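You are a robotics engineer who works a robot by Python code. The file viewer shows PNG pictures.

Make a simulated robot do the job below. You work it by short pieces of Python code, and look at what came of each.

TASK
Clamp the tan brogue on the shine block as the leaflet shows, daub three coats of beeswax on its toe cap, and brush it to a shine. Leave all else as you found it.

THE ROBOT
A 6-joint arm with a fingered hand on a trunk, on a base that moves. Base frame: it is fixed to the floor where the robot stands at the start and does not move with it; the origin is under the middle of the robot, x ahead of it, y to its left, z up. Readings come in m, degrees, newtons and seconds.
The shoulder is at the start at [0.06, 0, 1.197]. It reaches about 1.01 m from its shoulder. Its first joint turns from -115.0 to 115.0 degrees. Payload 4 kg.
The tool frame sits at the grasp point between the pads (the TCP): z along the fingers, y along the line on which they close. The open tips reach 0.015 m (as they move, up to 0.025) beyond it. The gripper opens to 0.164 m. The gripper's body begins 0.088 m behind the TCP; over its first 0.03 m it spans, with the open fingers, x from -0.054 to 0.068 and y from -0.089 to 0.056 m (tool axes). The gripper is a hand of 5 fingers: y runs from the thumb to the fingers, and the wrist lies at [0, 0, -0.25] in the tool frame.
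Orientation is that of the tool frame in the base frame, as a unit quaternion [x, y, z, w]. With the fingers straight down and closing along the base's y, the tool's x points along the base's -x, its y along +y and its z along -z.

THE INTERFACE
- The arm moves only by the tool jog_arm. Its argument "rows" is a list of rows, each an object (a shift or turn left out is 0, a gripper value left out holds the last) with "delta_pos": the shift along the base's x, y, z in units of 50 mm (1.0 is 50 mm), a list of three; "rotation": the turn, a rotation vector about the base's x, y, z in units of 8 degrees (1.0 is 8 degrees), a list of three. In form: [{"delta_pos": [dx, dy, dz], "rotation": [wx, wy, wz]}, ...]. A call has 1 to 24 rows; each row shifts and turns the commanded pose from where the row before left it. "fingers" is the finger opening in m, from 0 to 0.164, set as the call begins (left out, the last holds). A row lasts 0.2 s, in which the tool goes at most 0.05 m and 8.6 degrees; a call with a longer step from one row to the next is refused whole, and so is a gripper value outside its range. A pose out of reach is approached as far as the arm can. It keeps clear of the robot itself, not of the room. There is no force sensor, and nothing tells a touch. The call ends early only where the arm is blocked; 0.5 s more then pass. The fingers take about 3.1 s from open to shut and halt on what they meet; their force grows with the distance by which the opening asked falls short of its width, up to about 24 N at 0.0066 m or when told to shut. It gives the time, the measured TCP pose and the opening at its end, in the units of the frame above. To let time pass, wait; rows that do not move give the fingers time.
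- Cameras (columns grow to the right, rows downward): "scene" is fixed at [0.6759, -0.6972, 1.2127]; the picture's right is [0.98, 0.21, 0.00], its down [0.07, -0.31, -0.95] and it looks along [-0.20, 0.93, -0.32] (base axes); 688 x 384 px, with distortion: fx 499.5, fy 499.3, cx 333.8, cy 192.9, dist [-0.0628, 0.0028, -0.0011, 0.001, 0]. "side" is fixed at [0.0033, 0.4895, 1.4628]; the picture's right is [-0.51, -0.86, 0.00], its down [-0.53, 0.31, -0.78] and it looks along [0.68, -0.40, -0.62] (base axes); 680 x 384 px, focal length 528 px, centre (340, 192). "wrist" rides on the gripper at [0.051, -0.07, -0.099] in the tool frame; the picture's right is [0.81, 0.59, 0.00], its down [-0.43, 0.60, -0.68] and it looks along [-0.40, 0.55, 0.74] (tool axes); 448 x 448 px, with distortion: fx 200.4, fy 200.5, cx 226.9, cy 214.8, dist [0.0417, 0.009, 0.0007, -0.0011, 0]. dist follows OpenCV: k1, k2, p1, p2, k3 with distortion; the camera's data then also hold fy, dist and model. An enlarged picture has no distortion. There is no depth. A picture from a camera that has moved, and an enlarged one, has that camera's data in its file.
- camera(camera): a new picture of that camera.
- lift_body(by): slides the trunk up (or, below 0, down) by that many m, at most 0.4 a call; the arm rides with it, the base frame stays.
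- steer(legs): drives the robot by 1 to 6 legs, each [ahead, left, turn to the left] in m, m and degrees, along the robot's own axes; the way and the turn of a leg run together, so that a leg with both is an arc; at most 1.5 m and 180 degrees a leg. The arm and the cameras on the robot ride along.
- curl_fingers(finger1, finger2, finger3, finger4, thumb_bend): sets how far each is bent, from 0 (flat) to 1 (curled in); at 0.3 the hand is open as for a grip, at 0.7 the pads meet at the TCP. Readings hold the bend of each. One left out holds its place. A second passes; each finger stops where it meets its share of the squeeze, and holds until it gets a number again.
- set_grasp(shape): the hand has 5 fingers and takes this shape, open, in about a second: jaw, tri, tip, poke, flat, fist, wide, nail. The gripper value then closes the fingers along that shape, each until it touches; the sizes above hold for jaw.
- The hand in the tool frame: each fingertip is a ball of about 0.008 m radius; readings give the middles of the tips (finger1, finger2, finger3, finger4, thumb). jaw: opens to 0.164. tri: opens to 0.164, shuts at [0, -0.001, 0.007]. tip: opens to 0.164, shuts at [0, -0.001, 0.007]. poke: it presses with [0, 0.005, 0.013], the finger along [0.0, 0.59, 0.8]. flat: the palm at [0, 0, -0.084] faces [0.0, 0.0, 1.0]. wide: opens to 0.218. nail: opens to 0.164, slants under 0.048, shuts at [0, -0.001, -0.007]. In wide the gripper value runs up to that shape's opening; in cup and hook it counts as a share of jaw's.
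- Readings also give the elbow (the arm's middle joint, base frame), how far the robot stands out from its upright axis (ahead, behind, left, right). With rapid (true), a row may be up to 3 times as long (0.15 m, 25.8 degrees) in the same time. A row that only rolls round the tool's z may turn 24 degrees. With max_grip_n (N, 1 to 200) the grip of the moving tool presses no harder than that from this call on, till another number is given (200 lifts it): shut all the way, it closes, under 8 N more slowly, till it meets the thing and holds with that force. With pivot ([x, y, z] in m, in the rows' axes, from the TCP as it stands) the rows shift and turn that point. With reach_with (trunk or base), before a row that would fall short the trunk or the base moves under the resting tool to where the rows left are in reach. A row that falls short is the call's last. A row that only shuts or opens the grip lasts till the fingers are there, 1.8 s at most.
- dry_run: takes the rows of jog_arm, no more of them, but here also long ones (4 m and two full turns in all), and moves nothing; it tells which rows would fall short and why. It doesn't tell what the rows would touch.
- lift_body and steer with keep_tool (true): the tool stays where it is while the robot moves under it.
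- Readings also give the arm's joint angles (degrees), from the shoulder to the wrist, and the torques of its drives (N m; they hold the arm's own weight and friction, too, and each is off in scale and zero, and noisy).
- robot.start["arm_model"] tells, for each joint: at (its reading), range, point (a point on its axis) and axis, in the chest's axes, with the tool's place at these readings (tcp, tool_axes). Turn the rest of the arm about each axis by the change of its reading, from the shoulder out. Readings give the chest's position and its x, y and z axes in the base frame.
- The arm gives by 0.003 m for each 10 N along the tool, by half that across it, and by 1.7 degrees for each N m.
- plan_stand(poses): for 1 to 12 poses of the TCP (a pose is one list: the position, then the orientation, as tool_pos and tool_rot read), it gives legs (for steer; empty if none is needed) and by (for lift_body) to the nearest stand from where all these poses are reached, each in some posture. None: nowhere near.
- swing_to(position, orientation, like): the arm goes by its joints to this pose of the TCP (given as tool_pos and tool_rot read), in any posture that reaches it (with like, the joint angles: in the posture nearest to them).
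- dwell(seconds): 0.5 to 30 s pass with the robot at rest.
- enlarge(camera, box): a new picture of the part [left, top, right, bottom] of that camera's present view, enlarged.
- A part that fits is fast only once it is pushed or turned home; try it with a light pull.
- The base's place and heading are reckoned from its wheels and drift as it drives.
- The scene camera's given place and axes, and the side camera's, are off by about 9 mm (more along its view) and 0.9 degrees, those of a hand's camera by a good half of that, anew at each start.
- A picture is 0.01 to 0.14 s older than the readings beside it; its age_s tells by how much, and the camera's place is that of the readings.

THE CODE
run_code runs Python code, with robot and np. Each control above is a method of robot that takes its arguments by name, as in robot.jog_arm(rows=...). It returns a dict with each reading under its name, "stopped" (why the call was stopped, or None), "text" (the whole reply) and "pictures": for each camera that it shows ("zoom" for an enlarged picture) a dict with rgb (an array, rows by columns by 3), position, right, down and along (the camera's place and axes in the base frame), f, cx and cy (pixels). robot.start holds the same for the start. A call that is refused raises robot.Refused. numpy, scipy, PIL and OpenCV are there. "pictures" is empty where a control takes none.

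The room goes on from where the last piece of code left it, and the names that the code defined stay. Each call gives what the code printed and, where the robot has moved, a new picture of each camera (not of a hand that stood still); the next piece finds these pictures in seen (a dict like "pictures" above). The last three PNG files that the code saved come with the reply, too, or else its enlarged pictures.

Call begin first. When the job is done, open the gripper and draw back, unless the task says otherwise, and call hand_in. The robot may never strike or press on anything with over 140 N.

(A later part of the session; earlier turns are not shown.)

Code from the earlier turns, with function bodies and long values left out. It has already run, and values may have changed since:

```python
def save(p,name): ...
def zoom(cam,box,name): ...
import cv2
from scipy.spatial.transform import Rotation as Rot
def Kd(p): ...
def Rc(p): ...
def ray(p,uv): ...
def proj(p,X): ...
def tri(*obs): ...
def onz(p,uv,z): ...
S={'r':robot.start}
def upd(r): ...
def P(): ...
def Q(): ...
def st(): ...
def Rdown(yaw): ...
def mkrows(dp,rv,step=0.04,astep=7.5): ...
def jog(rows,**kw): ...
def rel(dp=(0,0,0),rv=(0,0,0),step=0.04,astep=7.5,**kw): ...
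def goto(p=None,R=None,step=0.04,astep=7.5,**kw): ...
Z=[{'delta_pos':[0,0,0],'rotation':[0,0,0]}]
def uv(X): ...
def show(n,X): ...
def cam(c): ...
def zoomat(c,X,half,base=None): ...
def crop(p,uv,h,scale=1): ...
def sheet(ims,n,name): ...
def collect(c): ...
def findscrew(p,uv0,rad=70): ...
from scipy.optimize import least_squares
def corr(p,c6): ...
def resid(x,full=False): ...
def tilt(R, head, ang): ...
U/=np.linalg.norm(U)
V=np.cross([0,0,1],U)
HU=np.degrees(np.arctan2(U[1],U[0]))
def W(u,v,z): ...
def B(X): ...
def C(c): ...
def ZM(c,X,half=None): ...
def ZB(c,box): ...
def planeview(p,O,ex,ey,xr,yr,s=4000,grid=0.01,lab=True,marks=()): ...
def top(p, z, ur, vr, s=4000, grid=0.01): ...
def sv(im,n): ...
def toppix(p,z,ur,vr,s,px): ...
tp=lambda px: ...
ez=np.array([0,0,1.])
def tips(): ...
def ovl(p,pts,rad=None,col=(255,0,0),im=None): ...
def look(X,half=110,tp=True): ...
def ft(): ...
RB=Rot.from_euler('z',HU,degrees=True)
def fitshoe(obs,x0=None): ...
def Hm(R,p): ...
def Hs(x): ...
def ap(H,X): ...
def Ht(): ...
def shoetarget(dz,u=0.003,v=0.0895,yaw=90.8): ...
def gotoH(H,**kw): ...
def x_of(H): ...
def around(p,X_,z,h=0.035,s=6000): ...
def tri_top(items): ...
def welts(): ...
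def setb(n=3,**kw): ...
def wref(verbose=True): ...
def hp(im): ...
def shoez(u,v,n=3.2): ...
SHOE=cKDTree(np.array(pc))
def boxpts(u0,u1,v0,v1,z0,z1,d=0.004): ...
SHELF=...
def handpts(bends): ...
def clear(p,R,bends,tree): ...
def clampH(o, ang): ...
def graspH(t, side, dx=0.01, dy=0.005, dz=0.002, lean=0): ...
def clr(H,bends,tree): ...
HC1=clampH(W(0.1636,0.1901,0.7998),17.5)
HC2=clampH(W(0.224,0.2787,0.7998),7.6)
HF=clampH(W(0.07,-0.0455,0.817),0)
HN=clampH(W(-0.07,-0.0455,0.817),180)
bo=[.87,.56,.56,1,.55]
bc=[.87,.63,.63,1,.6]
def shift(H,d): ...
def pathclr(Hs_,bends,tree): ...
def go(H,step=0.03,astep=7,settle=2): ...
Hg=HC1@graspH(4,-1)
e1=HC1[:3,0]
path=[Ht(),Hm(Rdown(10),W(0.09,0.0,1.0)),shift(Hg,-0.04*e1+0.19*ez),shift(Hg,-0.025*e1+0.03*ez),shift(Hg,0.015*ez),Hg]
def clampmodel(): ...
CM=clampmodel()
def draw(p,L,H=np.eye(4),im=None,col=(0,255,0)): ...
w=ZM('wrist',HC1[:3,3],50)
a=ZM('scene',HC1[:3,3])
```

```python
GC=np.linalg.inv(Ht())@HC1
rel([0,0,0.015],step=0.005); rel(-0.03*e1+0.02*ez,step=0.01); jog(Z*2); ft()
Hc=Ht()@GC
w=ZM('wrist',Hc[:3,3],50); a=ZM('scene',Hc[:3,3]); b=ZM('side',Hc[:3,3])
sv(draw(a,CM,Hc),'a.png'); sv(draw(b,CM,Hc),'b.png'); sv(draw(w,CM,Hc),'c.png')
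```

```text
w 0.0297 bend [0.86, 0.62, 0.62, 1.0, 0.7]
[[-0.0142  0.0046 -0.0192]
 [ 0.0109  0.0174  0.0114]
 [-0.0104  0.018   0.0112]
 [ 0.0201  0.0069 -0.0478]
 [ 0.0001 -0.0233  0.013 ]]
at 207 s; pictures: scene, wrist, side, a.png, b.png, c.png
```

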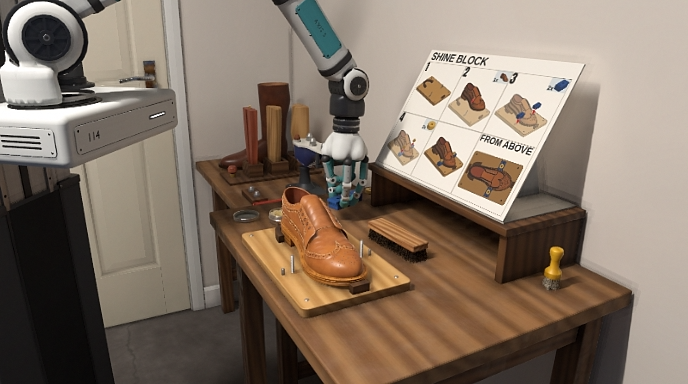

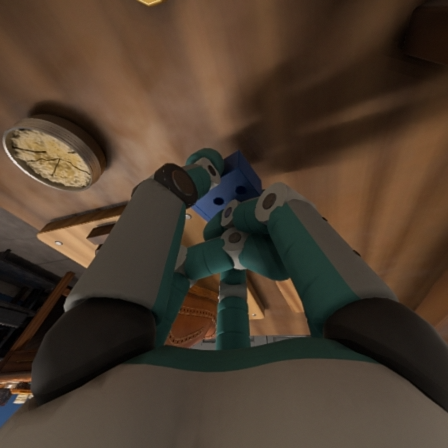

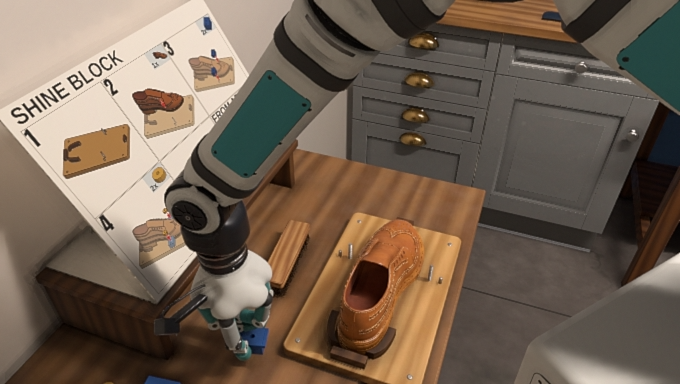

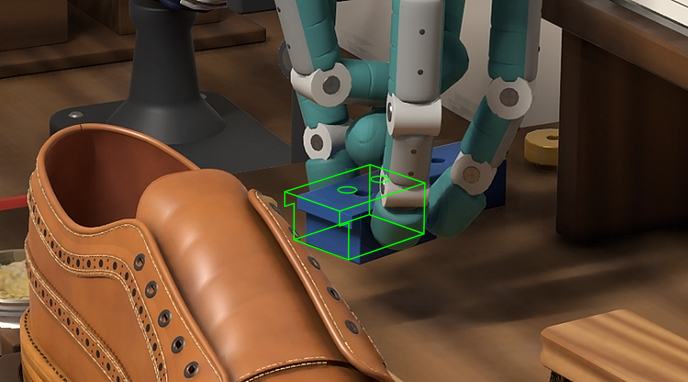

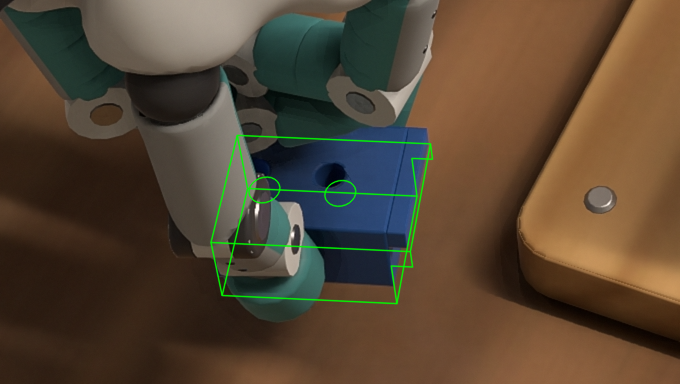

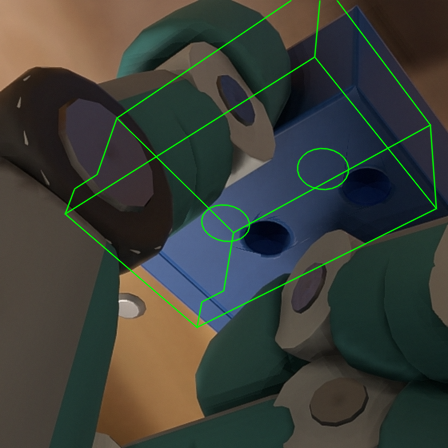

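```python
st()
def camtool():
    p=cam('wrist'); return Q().inv().apply(np.array(p['position'])-P()), p['position']
print(camtool())
for i in range(3):
    upd(robot.dwell(seconds=0.5)); st(); print(camtool())
r=robot.camera(camera='wrist'); print(r.keys())
```

```text
t 207.0 pos [0.4724, 0.3651, 0.8382] rot [0.88, 0.473, -0.03, 0.019] w 0.0297 j [-41.9, 50.3, 0.0, 93.5, -2.1, 39.9, 77.1] bend [0.86, 0.62, 0.62, 1.0, 0.7]
(array([ 0.0517, -0.0678, -0.0984]), array([0.4477, 0.4516, 0.9323]))
t 207.5 pos [0.4724, 0.3651, 0.8381] rot [0.88, 0.473, -0.03, 0.019] w 0.0297 j [-41.9, 50.3, 0.0, 93.5, -2.1, 39.9, 77.1] bend [0.86, 0.62, 0.62, 1.0, 0.7]
(array([ 0.0518, -0.0678, -0.0985]), array([0.4478, 0.4517, 0.9323]))
t 208.0 pos [0.4724, 0.3651, 0.8381] rot [0.88, 0.473, -0.03, 0.019] w 0.0297 j [-41.9, 50.3, 0.0, 93.5, -2.1, 39.9, 77.1] bend [0.86, 0.62, 0.62, 1.0, 0.7]
(array([ 0.0518, -0.0679, -0.0985]), array([0.4477, 0.4517, 0.9323]))
t 208.5 pos [0.4724, 0.3651, 0.8381] rot [0.88, 0.473, -0.03, 0.019] w 0.0297 j [-41.9, 50.3, 0.0, 93.5, -2.1, 39.9, 77.1] bend [0.86, 0.62, 0.62, 1.0, 0.7]
(array([ 0.0518, -0.0679, -0.0985]), array([0.4477, 0.4517, 0.9323]))
dict_keys(['stopped', 'text', 'taken', 'pictures'])
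at 209 s; pictures: scene, wrist, side
```

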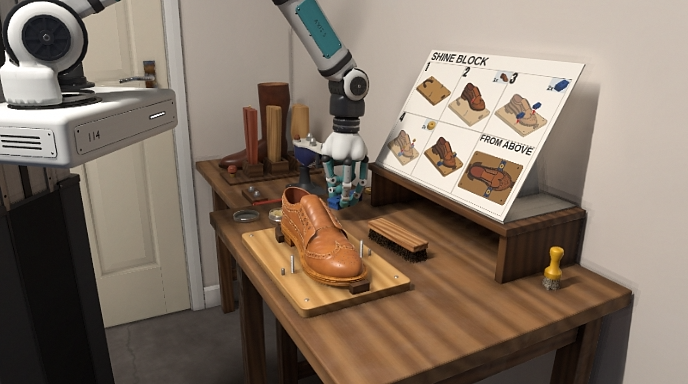

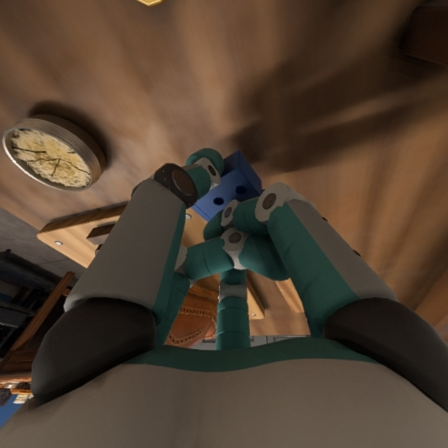

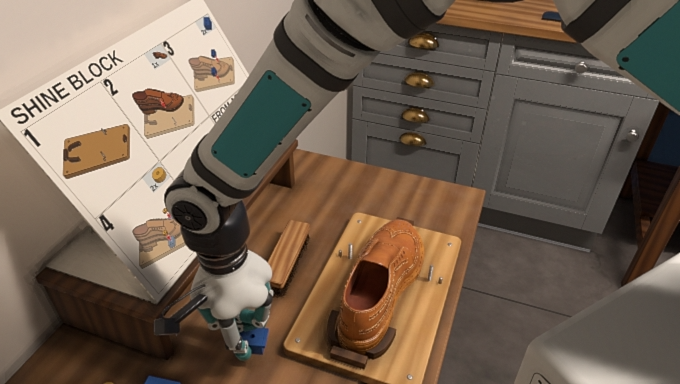

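```python
for i,l in enumerate(CM):
    l[l[:,0]==-.019,0]=-.0205
    l[l[:,0]==-.014,0]=-.015
CM[0][:,0][CM[0][:,0]>0.027]=0.027
def fitH(H0,obs,pp=0.003,pr=0.05):
    def Hx(x): return H0@Hm(Rot.from_rotvec(x[3:]),x[:3])
    f=lambda x: np.r_[np.concatenate([(proj(p,ap(Hx(x),np.array(X_)))[0]-np.array(px))*((ap(H0,np.array(X_))-p['position'])@p['along'])/p['f']/0.0003 for p,X_,px in obs]),x[:3]/pp,x[3:]/pr]
    s=least_squares(f,np.zeros(6),x_scale=0.001); H=Hx(s.x)
    print('res mm',np.round(s.fun[:-6]*0.3,1)); print('pose',B(H[:3,3]),'rpy',(RB.inv()*Rot.from_matrix(H[:3,:3])).as_euler('xyz',degrees=True))
    return H
Hc=fitH(Hc,[(w,(0,0,0),(267,238)),(w,(.018,0,0),(367,186)),(w,(.027,.015,0),(355,87)),(w,(.027,.015,-.021),(357,8)),(b,(0,0,0),(331,175)),(b,(-.0205,-.015,0),(427,129)),(b,(-.0205,.015,0),(405,233)),(b,(-.015,.015,-.021),(391,285)),(a,(-.0205,.015,0),(296,196)),(a,(-.015,-.015,-.021),(359,264)),(a,(-.015,.015,-.021),(304,242))])
S['cmd']=Ht()
def jog(rows,**kw):
    r=None
    for i in range(0,len(rows),24):
        part=rows[i:i+24]
        r=upd(robot.jog_arm(rows=part,**kw))
        H=S['cmd']
        for q in part:
            H=Hm(Rot.from_rotvec(np.radians(8*np.array(q['rotation'])))*Rot.from_matrix(H[:3,:3]),H[:3,3]+0.05*np.array(q['delta_pos']))
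        S['cmd']=H
        if r.get('stopped'): S['cmd']=Ht(); print(r['text']); break
    return r
def err():
    H=S['cmd']; d=P()-H[:3,3]; return np.array([d@U,d@V,d[2]])*1000, RB.inv().apply(np.degrees((Q()*Rot.from_matrix(H[:3,:3]).inv()).as_rotvec()))
def go(H,step=0.03,astep=7,settle=2,**kw):
    H0=S['cmd']
    rows=mkrows(H[:3,3]-H0[:3,3],(Rot.from_matrix(H[:3,:3])*Rot.from_matrix(H0[:3,:3]).inv()).as_rotvec(),step,astep)
    r=jog(rows+Z*settle,**kw); e,ea=err()
    if np.linalg.norm(e)>4 or np.linalg.norm(ea)>1.2: print('OFF',e.round(1),ea.round(1))
    return r
GC=np.linalg.inv(S['cmd'])@Hc
go(shift(S['cmd'],0.06*ez),0.02); print(err())
Hup=shift(HF,0.085*ez+0.03*U)@np.linalg.inv(GC); Hov=shift(HF,0.043*ez)@np.linalg.inv(GC)
print(pathclr([S['cmd'],Hup,Hov],bc,SHOE),pathclr([S['cmd'],Hup,Hov],bc,SHELF))
go(Hup,0.02,5); print(err()); go(Hov,0.008); print(err())
Hc=S['cmd']@GC
def three(Hc,model,hw=50):
    c6=wref(); w=corr(zoomat('wrist',Hc[:3,3],hw,C('wrist')),c6); a=ZM('scene',Hc[:3,3]-0.01*ez); b=ZM('side',Hc[:3,3]-0.01*ez)
    sv(draw(a,model,Hc),'a.png'); sv(draw(b,model,Hc),'b.png'); sv(draw(w,model,Hc),'c.png'); return a,b,w
a,b,w=three(Hc,CM)
```

```text
res mm [-0.6 -0.2 -0.6  0.1  0.5 -0.6  0.4 -1.1  0.5 -0.4  0.8 -0.2  0.5 -0.1
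 -0.1  0.2  0.2 -0.6  0.2  0.1  0.8 -0.1]
pose [0.136  0.178  0.8311] rpy [ 1.5497 -0.2352 16.2563]
(array([ 1.2296, -2.2909, -1.3   ]), array([ 0.,  0., -0.]))
[66. 22.] [55. 97.]
(array([ 2.049 , -2.8005, -0.3582]), array([ 0.0873, -0.1358,  0.2915]))
(array([ 2.4805, -1.42  , -1.7582]), array([ 0.0873, -0.1358,  0.2915]))
wref 0 [0. 0. 0. 0. 0. 0.]
at 214 s; pictures: scene, wrist, side, a.png, b.png, c.png
```

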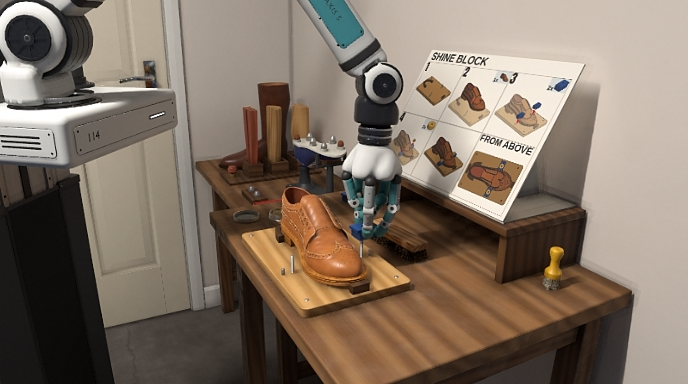

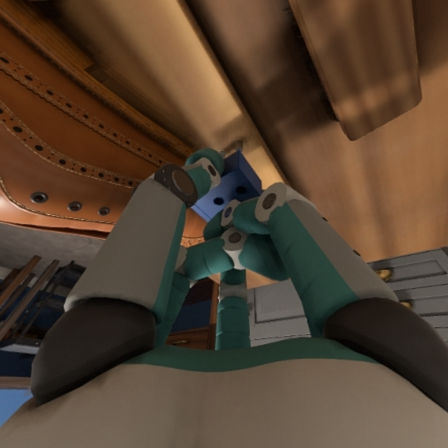

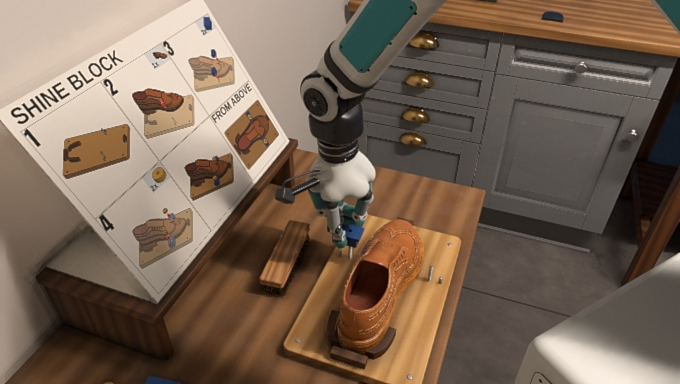

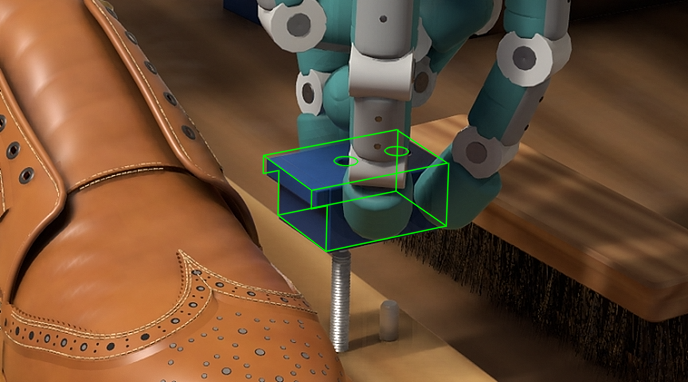

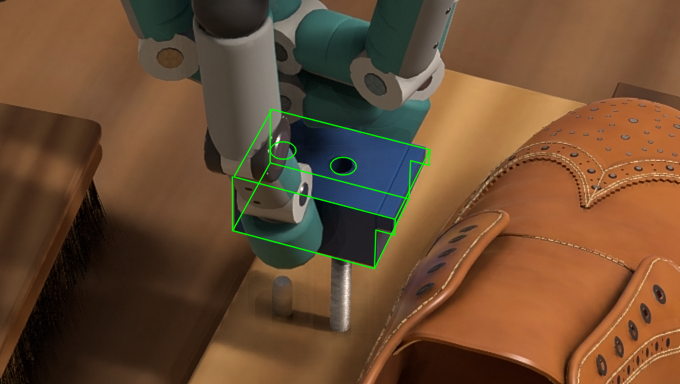

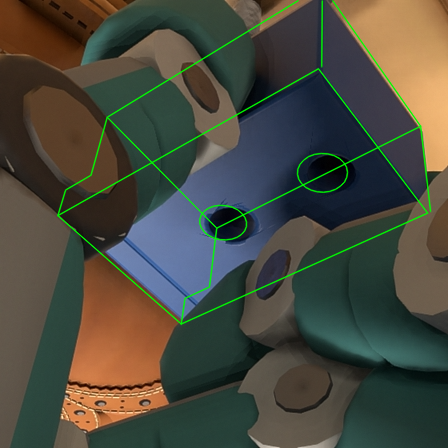

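```python
S['cmd']=shift(S['cmd'],0.0019*U-0.0021*V-0.0011*ez); GC=np.linalg.inv(S['cmd'])@Hc
def sub(p,X_,h,sc):
    c=proj(p,X_)[0]; q=dict(p); q['rgb']=crop(p,c,h,sc)
    q['f']=p['f']*sc; q['cx']=(p['cx']-c[0]+h)*sc; q['cy']=(p['cy']-c[1]+h)*sc
    return q
def gam(p,g=0.7): q=dict(p); q['rgb']=(255*(p['rgb']/255.)**g).astype(np.uint8); return q
def studs(sg): return [np.array([W(sg*0.07,-0.0455,0.796),W(sg*0.07,-0.0455,0.8303)]),np.array([W(sg*0.088,-0.0455,0.796),W(sg*0.088,-0.0455,0.8083)])]
a2=gam(sub(a,Hc[:3,3]-0.022*ez,115,3)); b2=gam(sub(b,Hc[:3,3]-0.022*ez,115,3))
def cpts(H): return np.array([ap(H,np.array(c)) for c in [(0,0,0),(.018,0,0)]+[(-.0205,y,z) for y in(-.015,.015) for z in (0,-.006)]+[(x_,y,-.021) for x_ in(-.015,.027) for y in(-.015,.015)]+[(.027,y,0) for y in(-.015,.015)]])
sv(ovl(a2,cpts(Hc),col=(255,0,0),im=draw(a2,studs(1))),'a.png'); sv(ovl(b2,cpts(Hc),col=(255,0,0),im=draw(b2,studs(1))),'b.png')
print(np.c_[proj(a2,cpts(Hc)),proj(b2,cpts(Hc))].round())
```

```text
[[350. 147. 349. 175.]
 [502. 117. 168. 128.]
 [247. 235. 609. 126.]
 [246. 290. 606. 173.]
 [103. 130. 505. 334.]
 [102. 184. 503. 382.]
 [291. 418. 546. 274.]
 [147. 309. 443. 483.]
 [647. 342. 134. 167.]
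 [496. 238.  22. 370.]
 [654. 153. 135.   5.]
 [502.  53.  21. 207.]]
at 214 s; pictures: a.png, b.png
```

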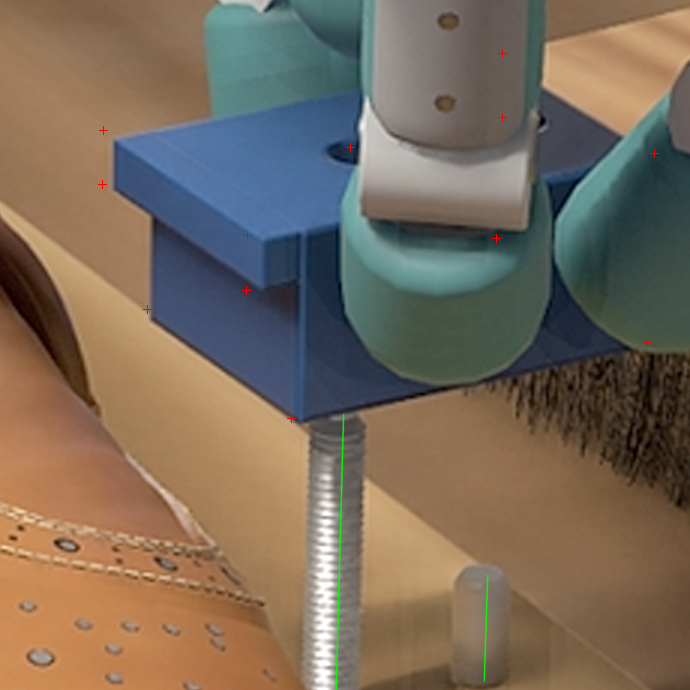

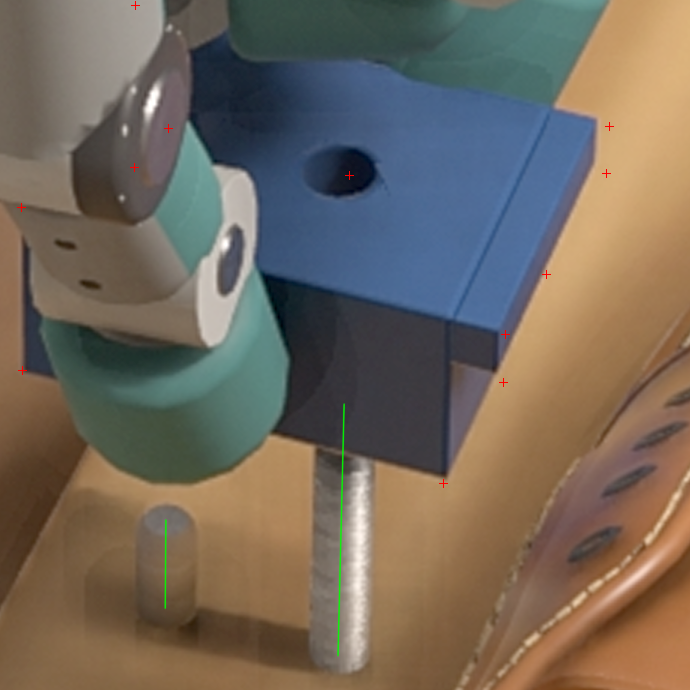

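```python
LP=-0.020
Hc=fitH(Hc,[(a2,(LP,.015,0),(115,140)),(a2,(LP,-.015,0),(264,240)),(a2,(-.015,-.015,-.021),(301,421)),(a2,(-.015,.015,-.021),(152,320)),(b2,(0,0,0),(340,171)),(b2,(LP,-.015,0),(596,120)),(b2,(LP,.015,0),(499,333)),(b2,(-.015,.015,-.021),(447,476)),(b2,(.027,.015,-.021),(25,372)),(a2,(-.015,-.015,0),(303,232)),(b2,(-.015,.015,0),(449,320))])
for l in CM: l[l[:,0]==-.0205,0]=LP; l[l[:,2]==-.006,2]=-.005
GC=np.linalg.inv(S['cmd'])@Hc
HF=clampH(W(0.0697,-0.0452,0.817),0)
go(shift(HF,0.037*ez)@np.linalg.inv(GC),0.002,1); print(err())
Hc=S['cmd']@GC
def two(Hc,sg,h=115,sc=3,dz=-0.022):
    a=ZM('scene',Hc[:3,3]+dz*ez); b=ZM('side',Hc[:3,3]+dz*ez)
    a2=gam(sub(a,Hc[:3,3]+dz*ez,h,sc)); b2=gam(sub(b,Hc[:3,3]+dz*ez,h,sc))
    sv(ovl(a2,cpts(Hc),col=(255,0,0)),'a.png'); sv(ovl(b2,cpts(Hc),col=(255,0,0)),'b.png'); return a2,b2
def cpts(H): return np.array([ap(H,np.array(c)) for c in [(0,0,0),(.018,0,0)]+[(LP,y,z) for y in(-.015,.015) for z in (0,-.005)]+[(x_,y,-.021) for x_ in(-.015,.027) for y in(-.015,.015)]+[(.027,y,0) for y in(-.015,.015)]])
a2,b2=two(Hc,1)
```

```text
res mm [-0.1 -0.1 -0.1 -0.2  0.1  0.3  0.2  0.   0.6  0.3  0.3 -0.1  0.  -0.1
 -0.2  0.3 -0.2  0.1  0.3 -0.2 -0.1 -0.1]
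pose [ 0.0705 -0.0462  0.8593] rpy [-0.948   0.4098  0.7849]
(array([ 0.5317, -0.2841,  1.2539]), array([-0.2343,  0.0339,  0.5894]))
at 216 s; pictures: scene, wrist, side, a.png, b.png
```

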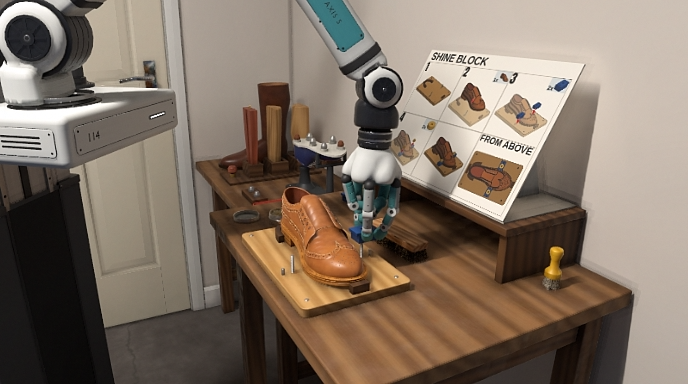

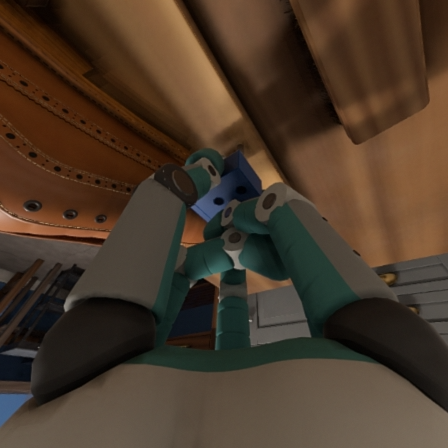

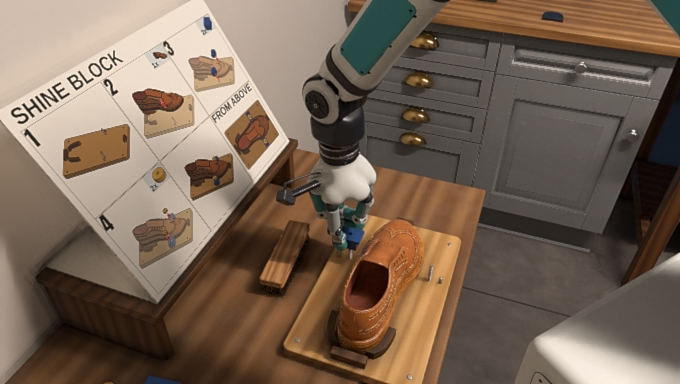

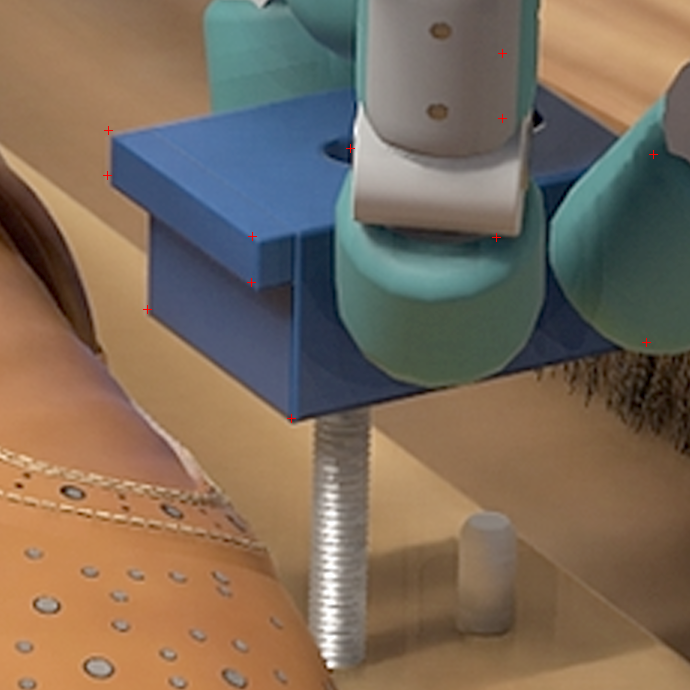

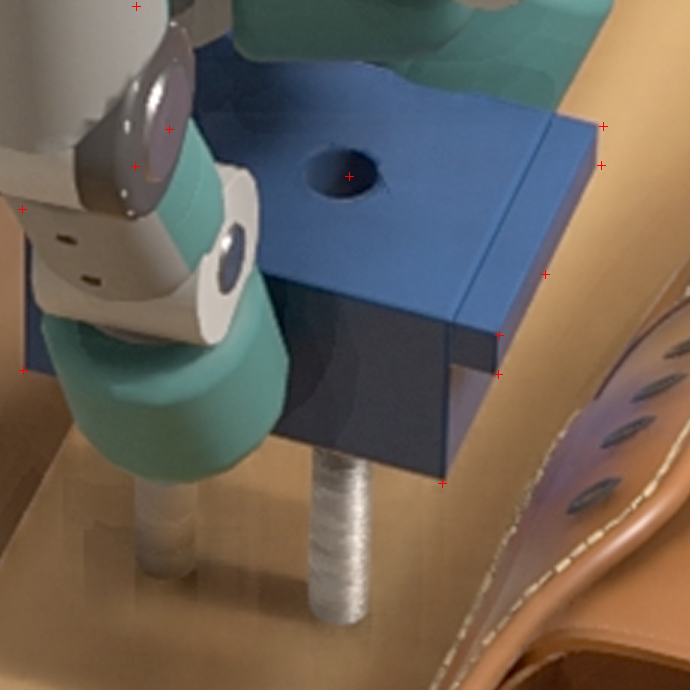

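```python
go(shift(S['cmd'],-0.0003*U+0.0002*V-0.010*ez),0.001); print(err()); ft(); print(S['r']['joint torques'])
Hc=S['cmd']@GC; print(B(Hc[:3,3])); a2,b2=two(Hc,1)
```

```text
(array([ 1.2969, -0.863 ,  0.9539]), array([-0.2343,  0.0339,  0.5894]))
w 0.0299 bend [0.86, 0.62, 0.62, 1.0, 0.7]
[[-0.0142  0.0046 -0.0192]
 [ 0.0109  0.0174  0.0114]
 [-0.0104  0.018   0.0112]
 [ 0.0201  0.0069 -0.0478]
 [ 0.0001 -0.0233  0.013 ]]
[-0.45, -23.78, 0.93, -6.67, -0.05, -0.09, -0.07]
[ 0.0694 -0.045   0.844 ]
at 218 s; pictures: scene, wrist, side, a.png, b.png
```

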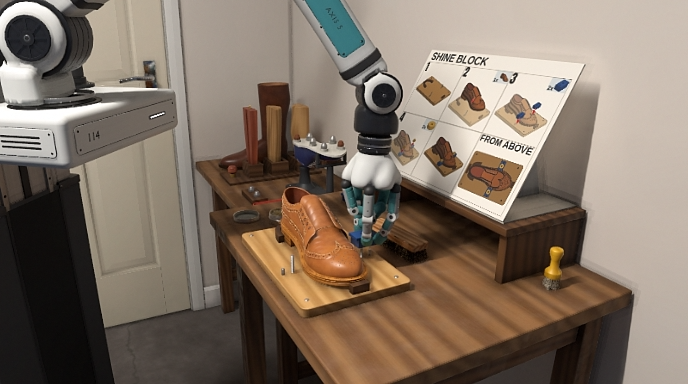

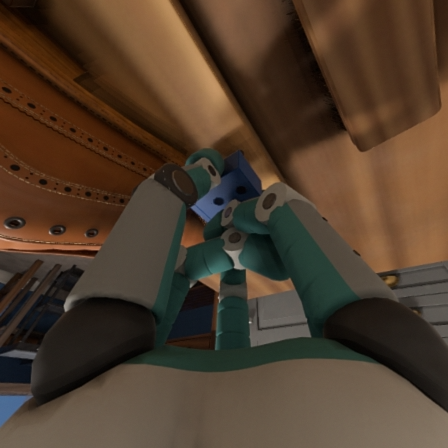

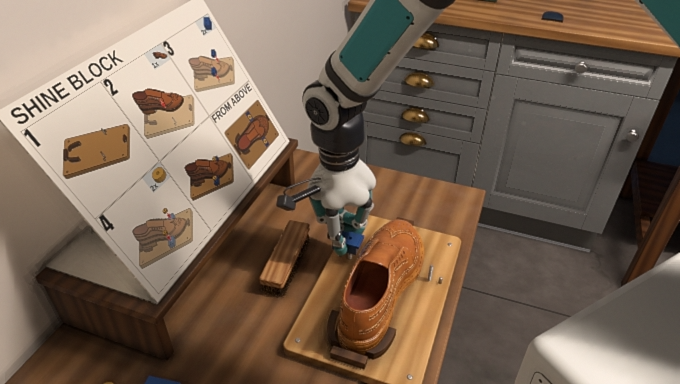

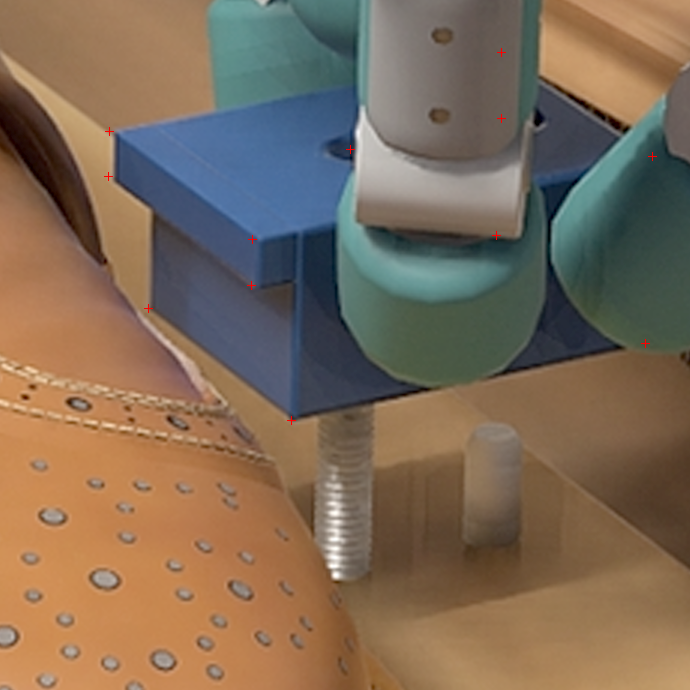

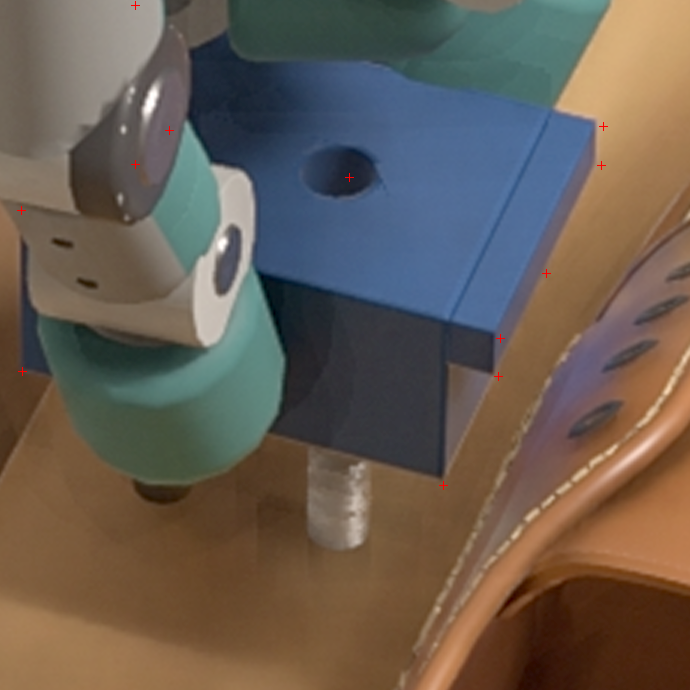

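```python
go(shift(S['cmd'],-0.020*ez),0.0015); print(err()); ft(); print(S['r']['joint torques'])
Hc=S['cmd']@GC; print(B(Hc[:3,3])); a2,b2=two(Hc,1,dz=-0.01)
```

```text
(array([1.3368, 0.1362, 1.7539]), array([-0.2343,  0.0339,  0.5894]))
w 0.0299 bend [0.86, 0.62, 0.62, 1.0, 0.7]
[[-0.0142  0.0046 -0.0192]
 [ 0.0109  0.0174  0.0114]
 [-0.0104  0.018   0.0112]
 [ 0.0201  0.0069 -0.0478]
 [ 0.0001 -0.0233  0.013 ]]
[0.37, -22.79, 0.46, -6.82, -0.07, 0.01, -0.18]
[ 0.0694 -0.045   0.824 ]
at 222 s; pictures: scene, wrist, side, a.png, b.png
```

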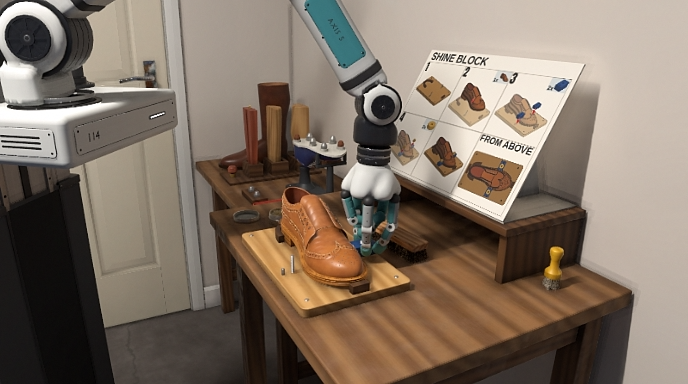

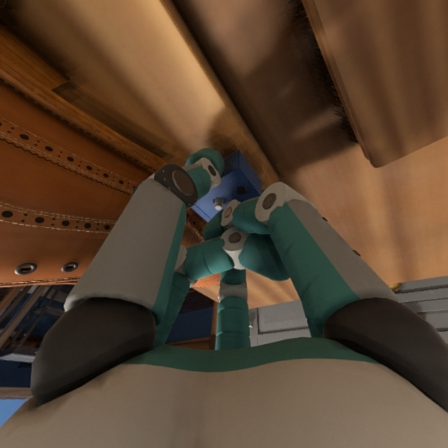

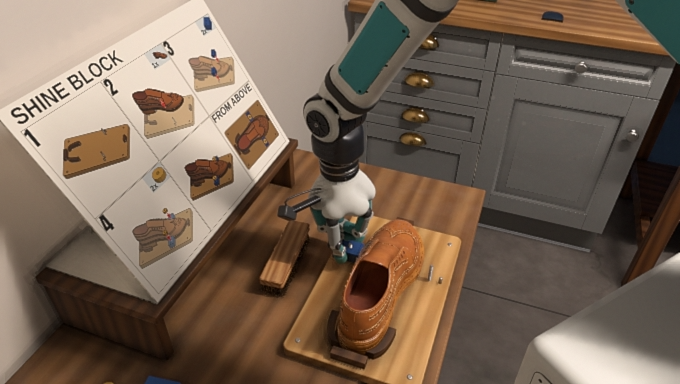

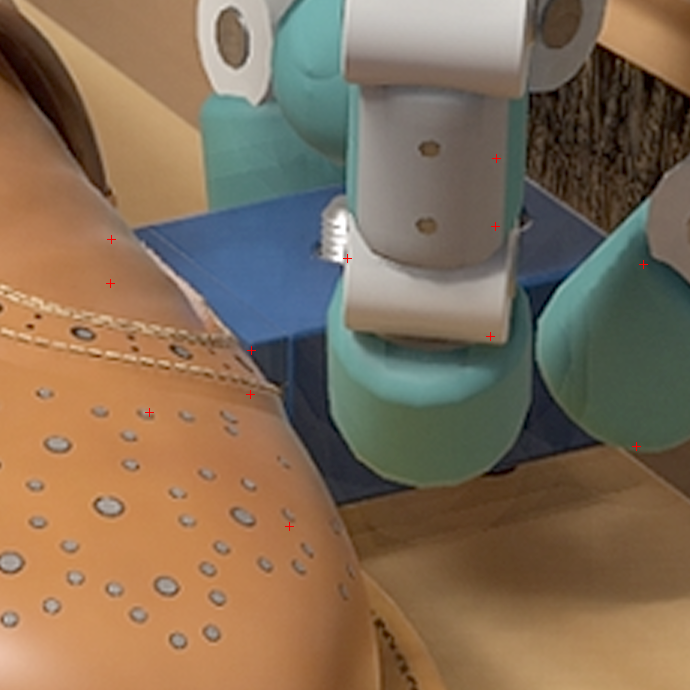

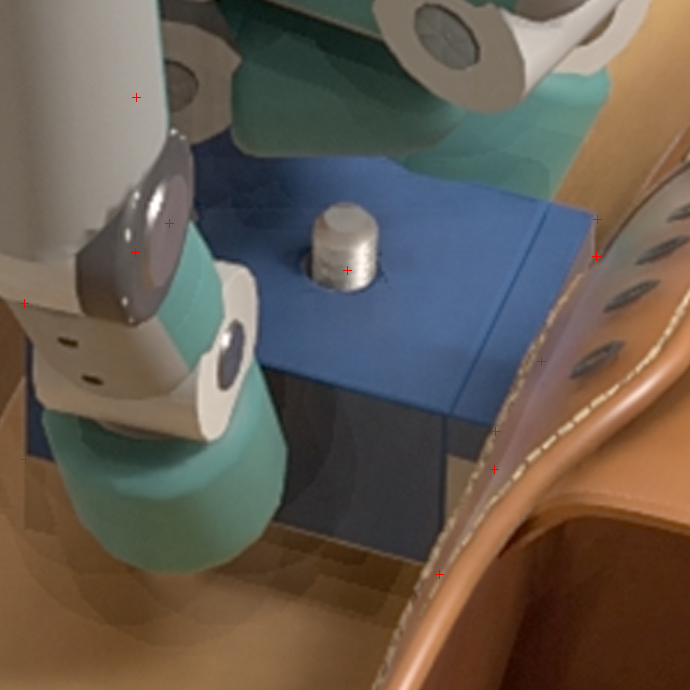

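```python
go(shift(S['cmd'],-0.0085*ez),0.0012); print(err()); ft(); print(S['r']['joint torques'])
Hc=HF; a2,b2=two(Hc,1,dz=-0.005)
```

```text
(array([1.2017, 0.7621, 2.0539]), array([-0.2343,  0.0339,  0.5894]))
w 0.0298 bend [0.86, 0.62, 0.62, 1.0, 0.7]
[[-0.0142  0.0046 -0.0192]
 [ 0.0109  0.0174  0.0114]
 [-0.0104  0.018   0.0112]
 [ 0.0201  0.0069 -0.0478]
 [ 0.0001 -0.0233  0.013 ]]
[-0.34, -21.84, 0.78, -6.11, 0.09, -0.07, -0.08]
at 224 s; pictures: scene, wrist, side, a.png, b.png
```

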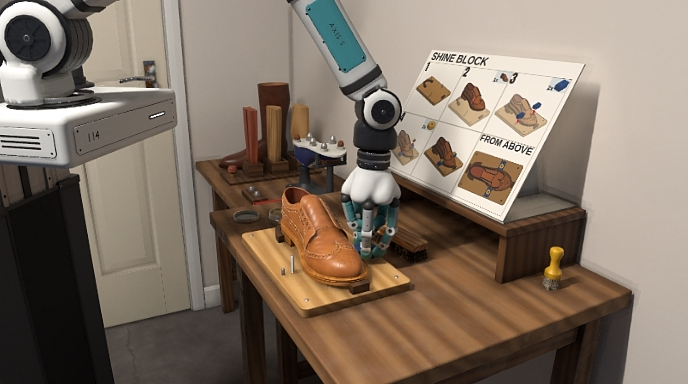

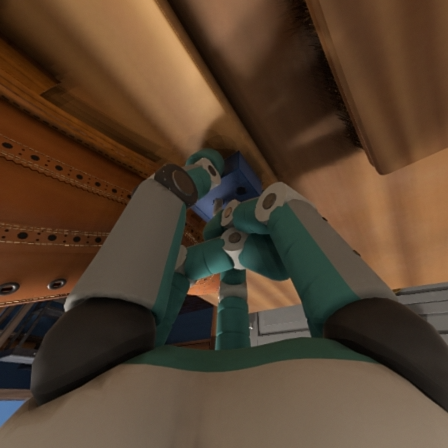

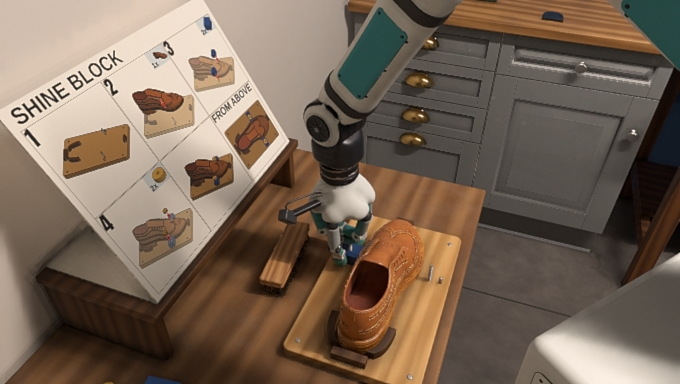

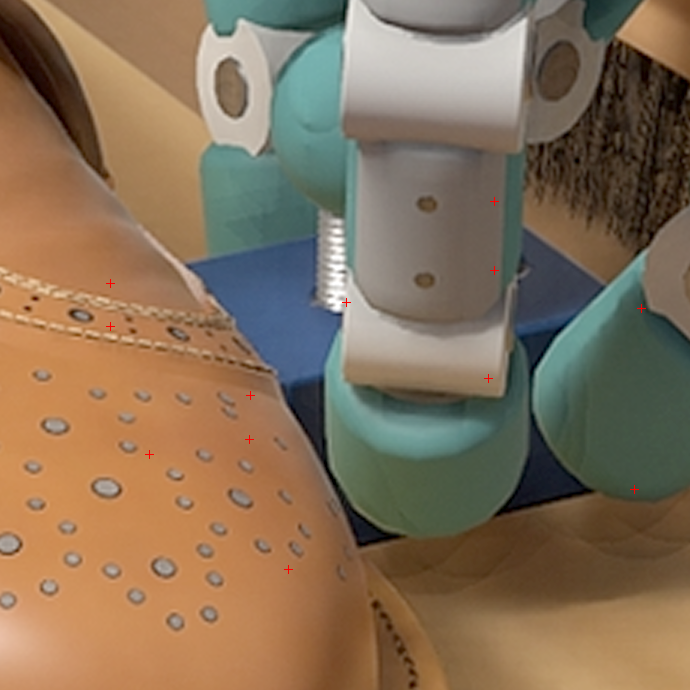

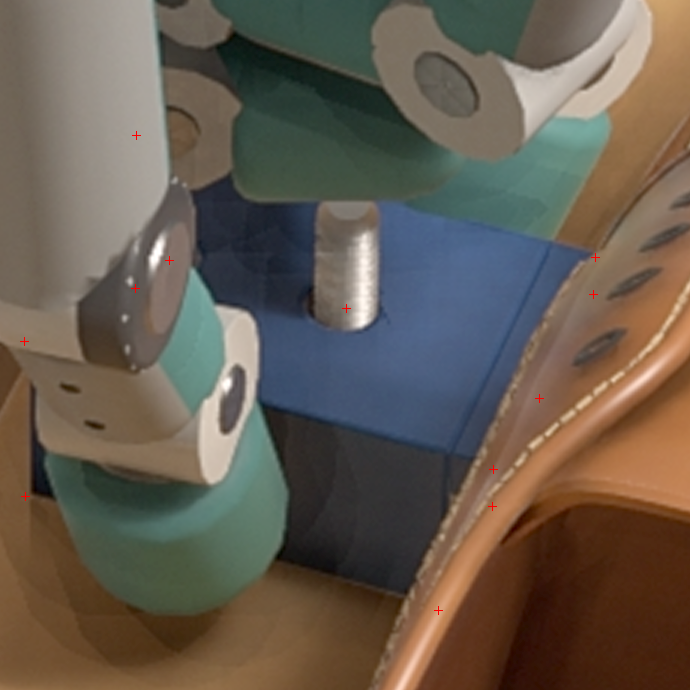

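```python
go(shift(S['cmd'],-0.0015*ez),0.001); print(err(),S['r']['joint torques'])
r=setb(3,finger2=0.595,finger3=0.595,thumb_bend=0.57); ft()
go(shift(S['cmd'],0.03*ez+0.003*U),0.005); go(shift(S['cmd'],0.08*ez+0.01*U),0.02)
a2,b2=two(HF,1,dz=-0.005)
```

```text
(array([1.2936, 0.5583, 3.2539]), array([-0.2343,  0.0339,  0.5894])) [0.06, -20.23, 0.6, -6.28, -0.11, -0.37, -0.12]
w 0.0352 bend [0.86, 0.59, 0.59, 1.0, 0.56]
[[-0.0142  0.0046 -0.0192]
 [ 0.0181  0.0247  0.007 ]
 [-0.0189  0.0251  0.0072]
 [ 0.0201  0.0069 -0.0478]
 [-0.0001 -0.0364  0.0072]]
at 230 s; pictures: scene, wrist, side, a.png, b.png
```

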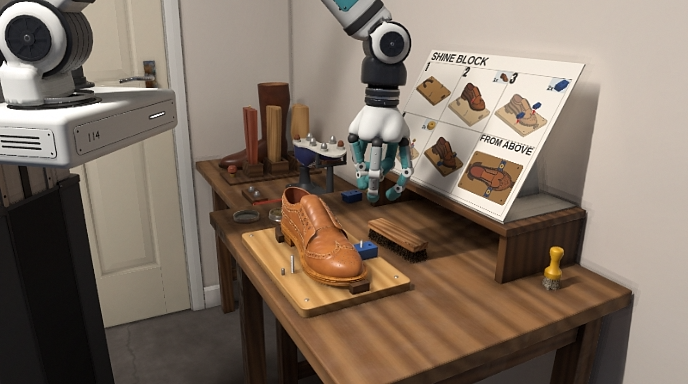

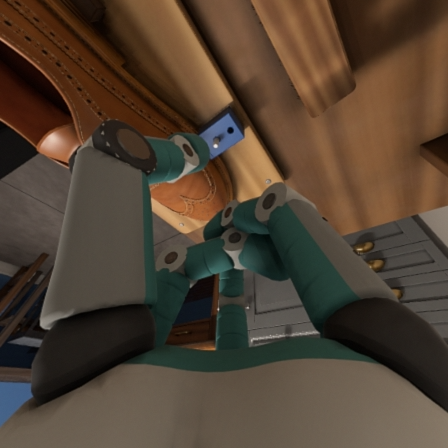

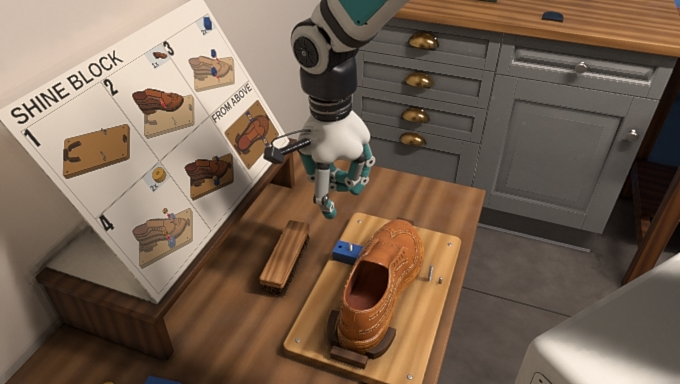

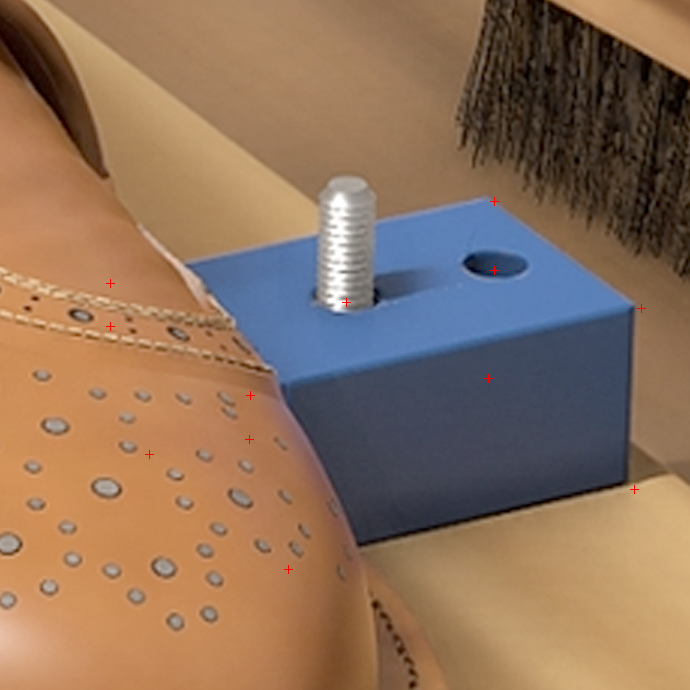

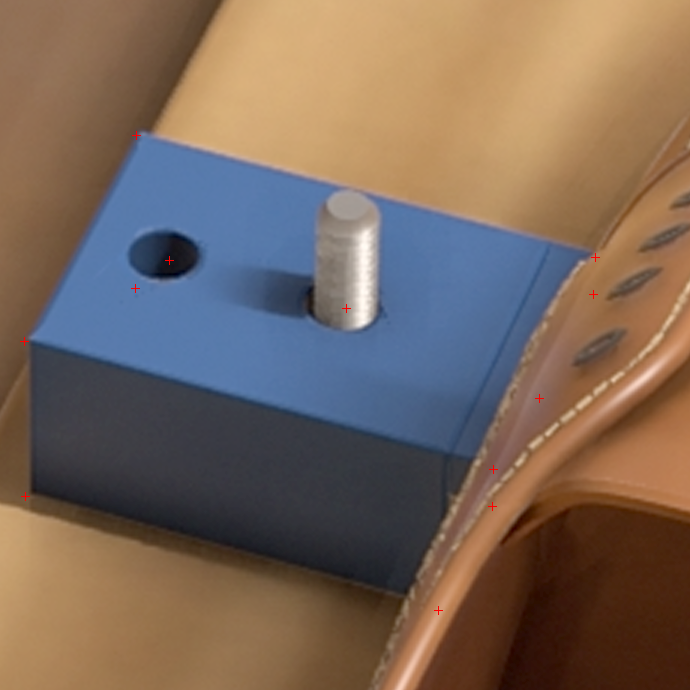

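```python
S['cmd']=shift(S['cmd'],0.0012*U+0.001*ez); print(err())
for side in (1,-1):
  for t in (0,-8,-15):
    for l in (0,6):
        for dy in (0.0,0.004):
            bb=[.87,.585,.585,1,.585] if dy==0 else [.87,.59,.59,1,.57]
            print(side,t,l,dy,clr(HC2@graspH(t,side,dx=0.003,dy=dy*(1 if side>0 else -0.5),lean=l),bb,SHELF))
```

```text
(array([0.8266, 1.1109, 0.8539]), array([-0.1684, -0.1118,  0.4806]))
1 0 0 0.0 [46. 77. 69. 24. -3. -3. 25. 56.]
1 0 0 0.004 [50. 80. 72. 28. -3. -1. 25. 59.]
1 0 6 0.0 [49. 76. 68. 33. -2.  6. 29. 73.]
1 0 6 0.004 [52. 79. 71. 37. -2.  9. 31. 76.]
1 -8 0 0.0 [47. 77. 69. 23.  7.  1. 36. 76.]
1 -8 0 0.004 [51. 79. 72. 27.  7.  3. 37. 78.]
1 -8 6 0.0 [50. 76. 68. 31.  7. 10. 40. 90.]
1 -8 6 0.004 [53. 78. 72. 35.  7. 14. 41. 92.]
1 -15 0 0.0 [48. 76. 69. 22. 10.  6. 47. 92.]
1 -15 0 0.004 [52. 79. 72. 26. 10.  8. 48. 94.]
1 -15 6 0.0 [50. 75. 69. 31. 10. 14. 49. 99.]
1 -15 6 0.004 [ 54.  78.  72.  35.  10.  17.  50. 101.]
-1 0 0 0.0 [46. -4. 26. 37. 77. -3. 72. 56.]
-1 0 0 0.004 [48. -1. 26. 38. 82. -1. 74. 58.]
-1 0 6 0.0 [49.  2. 29. 41. 76.  7. 82. 73.]
-1 0 6 0.004 [50.  4. 29. 42. 81.  9. 84. 75.]
-1 -8 0 0.0 [47. -5. 35. 35. 77.  1. 71. 76.]
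-1 -8 0 0.004 [49. -3. 36. 36. 82.  2. 73. 77.]
-1 -8 6 0.0 [50.  1. 34. 39. 76. 10. 81. 90.]
-1 -8 6 0.004 [51.  3. 36. 41. 81. 11. 83. 91.]
-1 -15 0 0.0 [48. -7. 34. 34. 77.  7. 71. 92.]
-1 -15 0 0.004 [50. -5. 35. 36. 82.  8. 73. 93.]
-1 -15 6 0.0 [50. -1. 33. 38. 76. 15. 81. 99.]
-1 -15 6 0.004 [ 52.   1.  35.  40.  81.  17.  83. 100.]
at 230 s; pictures: none, as the robot has not moved
```

```python
bo2=[.87,.585,.585,1,.58]
r=setb(2,finger2=0.585,finger3=0.585,thumb_bend=0.58); ft()
Hg=HC2@graspH(-11,1,dx=0.004,dy=0.002,lean=4)
path=[S['cmd'],Hm(Rdown(40),W(0.09,0.15,1.0)),shift(Hg,-0.05*U+0.02*V+0.17*ez),shift(Hg,-0.02*U+0.015*V+0.035*ez),shift(Hg,0.018*ez),Hg]
print(pathclr(path,bo2,SHELF),pathclr(path,bo2,SHOE))
for H in path[1:4]: go(H)
go(path[4],0.008); st(); print(err())
w=ZM('wrist',HC2[:3,3],50); sv(draw(w,CM,HC2),'c.png')
a=ZM('scene',HC2[:3,3]+0.03*ez); sv(ovl(a,tips(),0.008),'a.png')
print((np.linalg.inv(HC2)@np.c_[tips(),np.ones(5)].T).T[:,:3])
```

```text
w 0.0337 bend [0.86, 0.58, 0.58, 1.0, 0.57]
[[-0.0142  0.0046 -0.0192]
 [ 0.0196  0.0271  0.0073]
 [-0.019   0.0269  0.0069]
 [ 0.0201  0.0069 -0.0478]
 [ 0.0002 -0.0349  0.0073]]
[113.  92.  22.   6.   6.] [ 58. 102. 140. 140. 141.]
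t 240.7 pos [0.472, 0.4951, 0.8207] rot [-0.4, 0.911, 0.006, 0.101] w 0.0337 j [-52.1, 56.3, 0.0, 85.4, -10.5, 28.1, -76.4] bend [0.86, 0.58, 0.58, 1.0, 0.57]
(array([-1.5114, -0.9266,  0.9   ]), array([-0.0179,  0.0889,  0.2655]))
[[ 0.0127  0.0074  0.0421]
 [-0.0156  0.0275  0.0082]
 [ 0.0222  0.028   0.0158]
 [-0.0265  0.011   0.0634]
 [ 0.0037 -0.034   0.0161]]
at 241 s; pictures: scene, wrist, side, c.png, a.png
```

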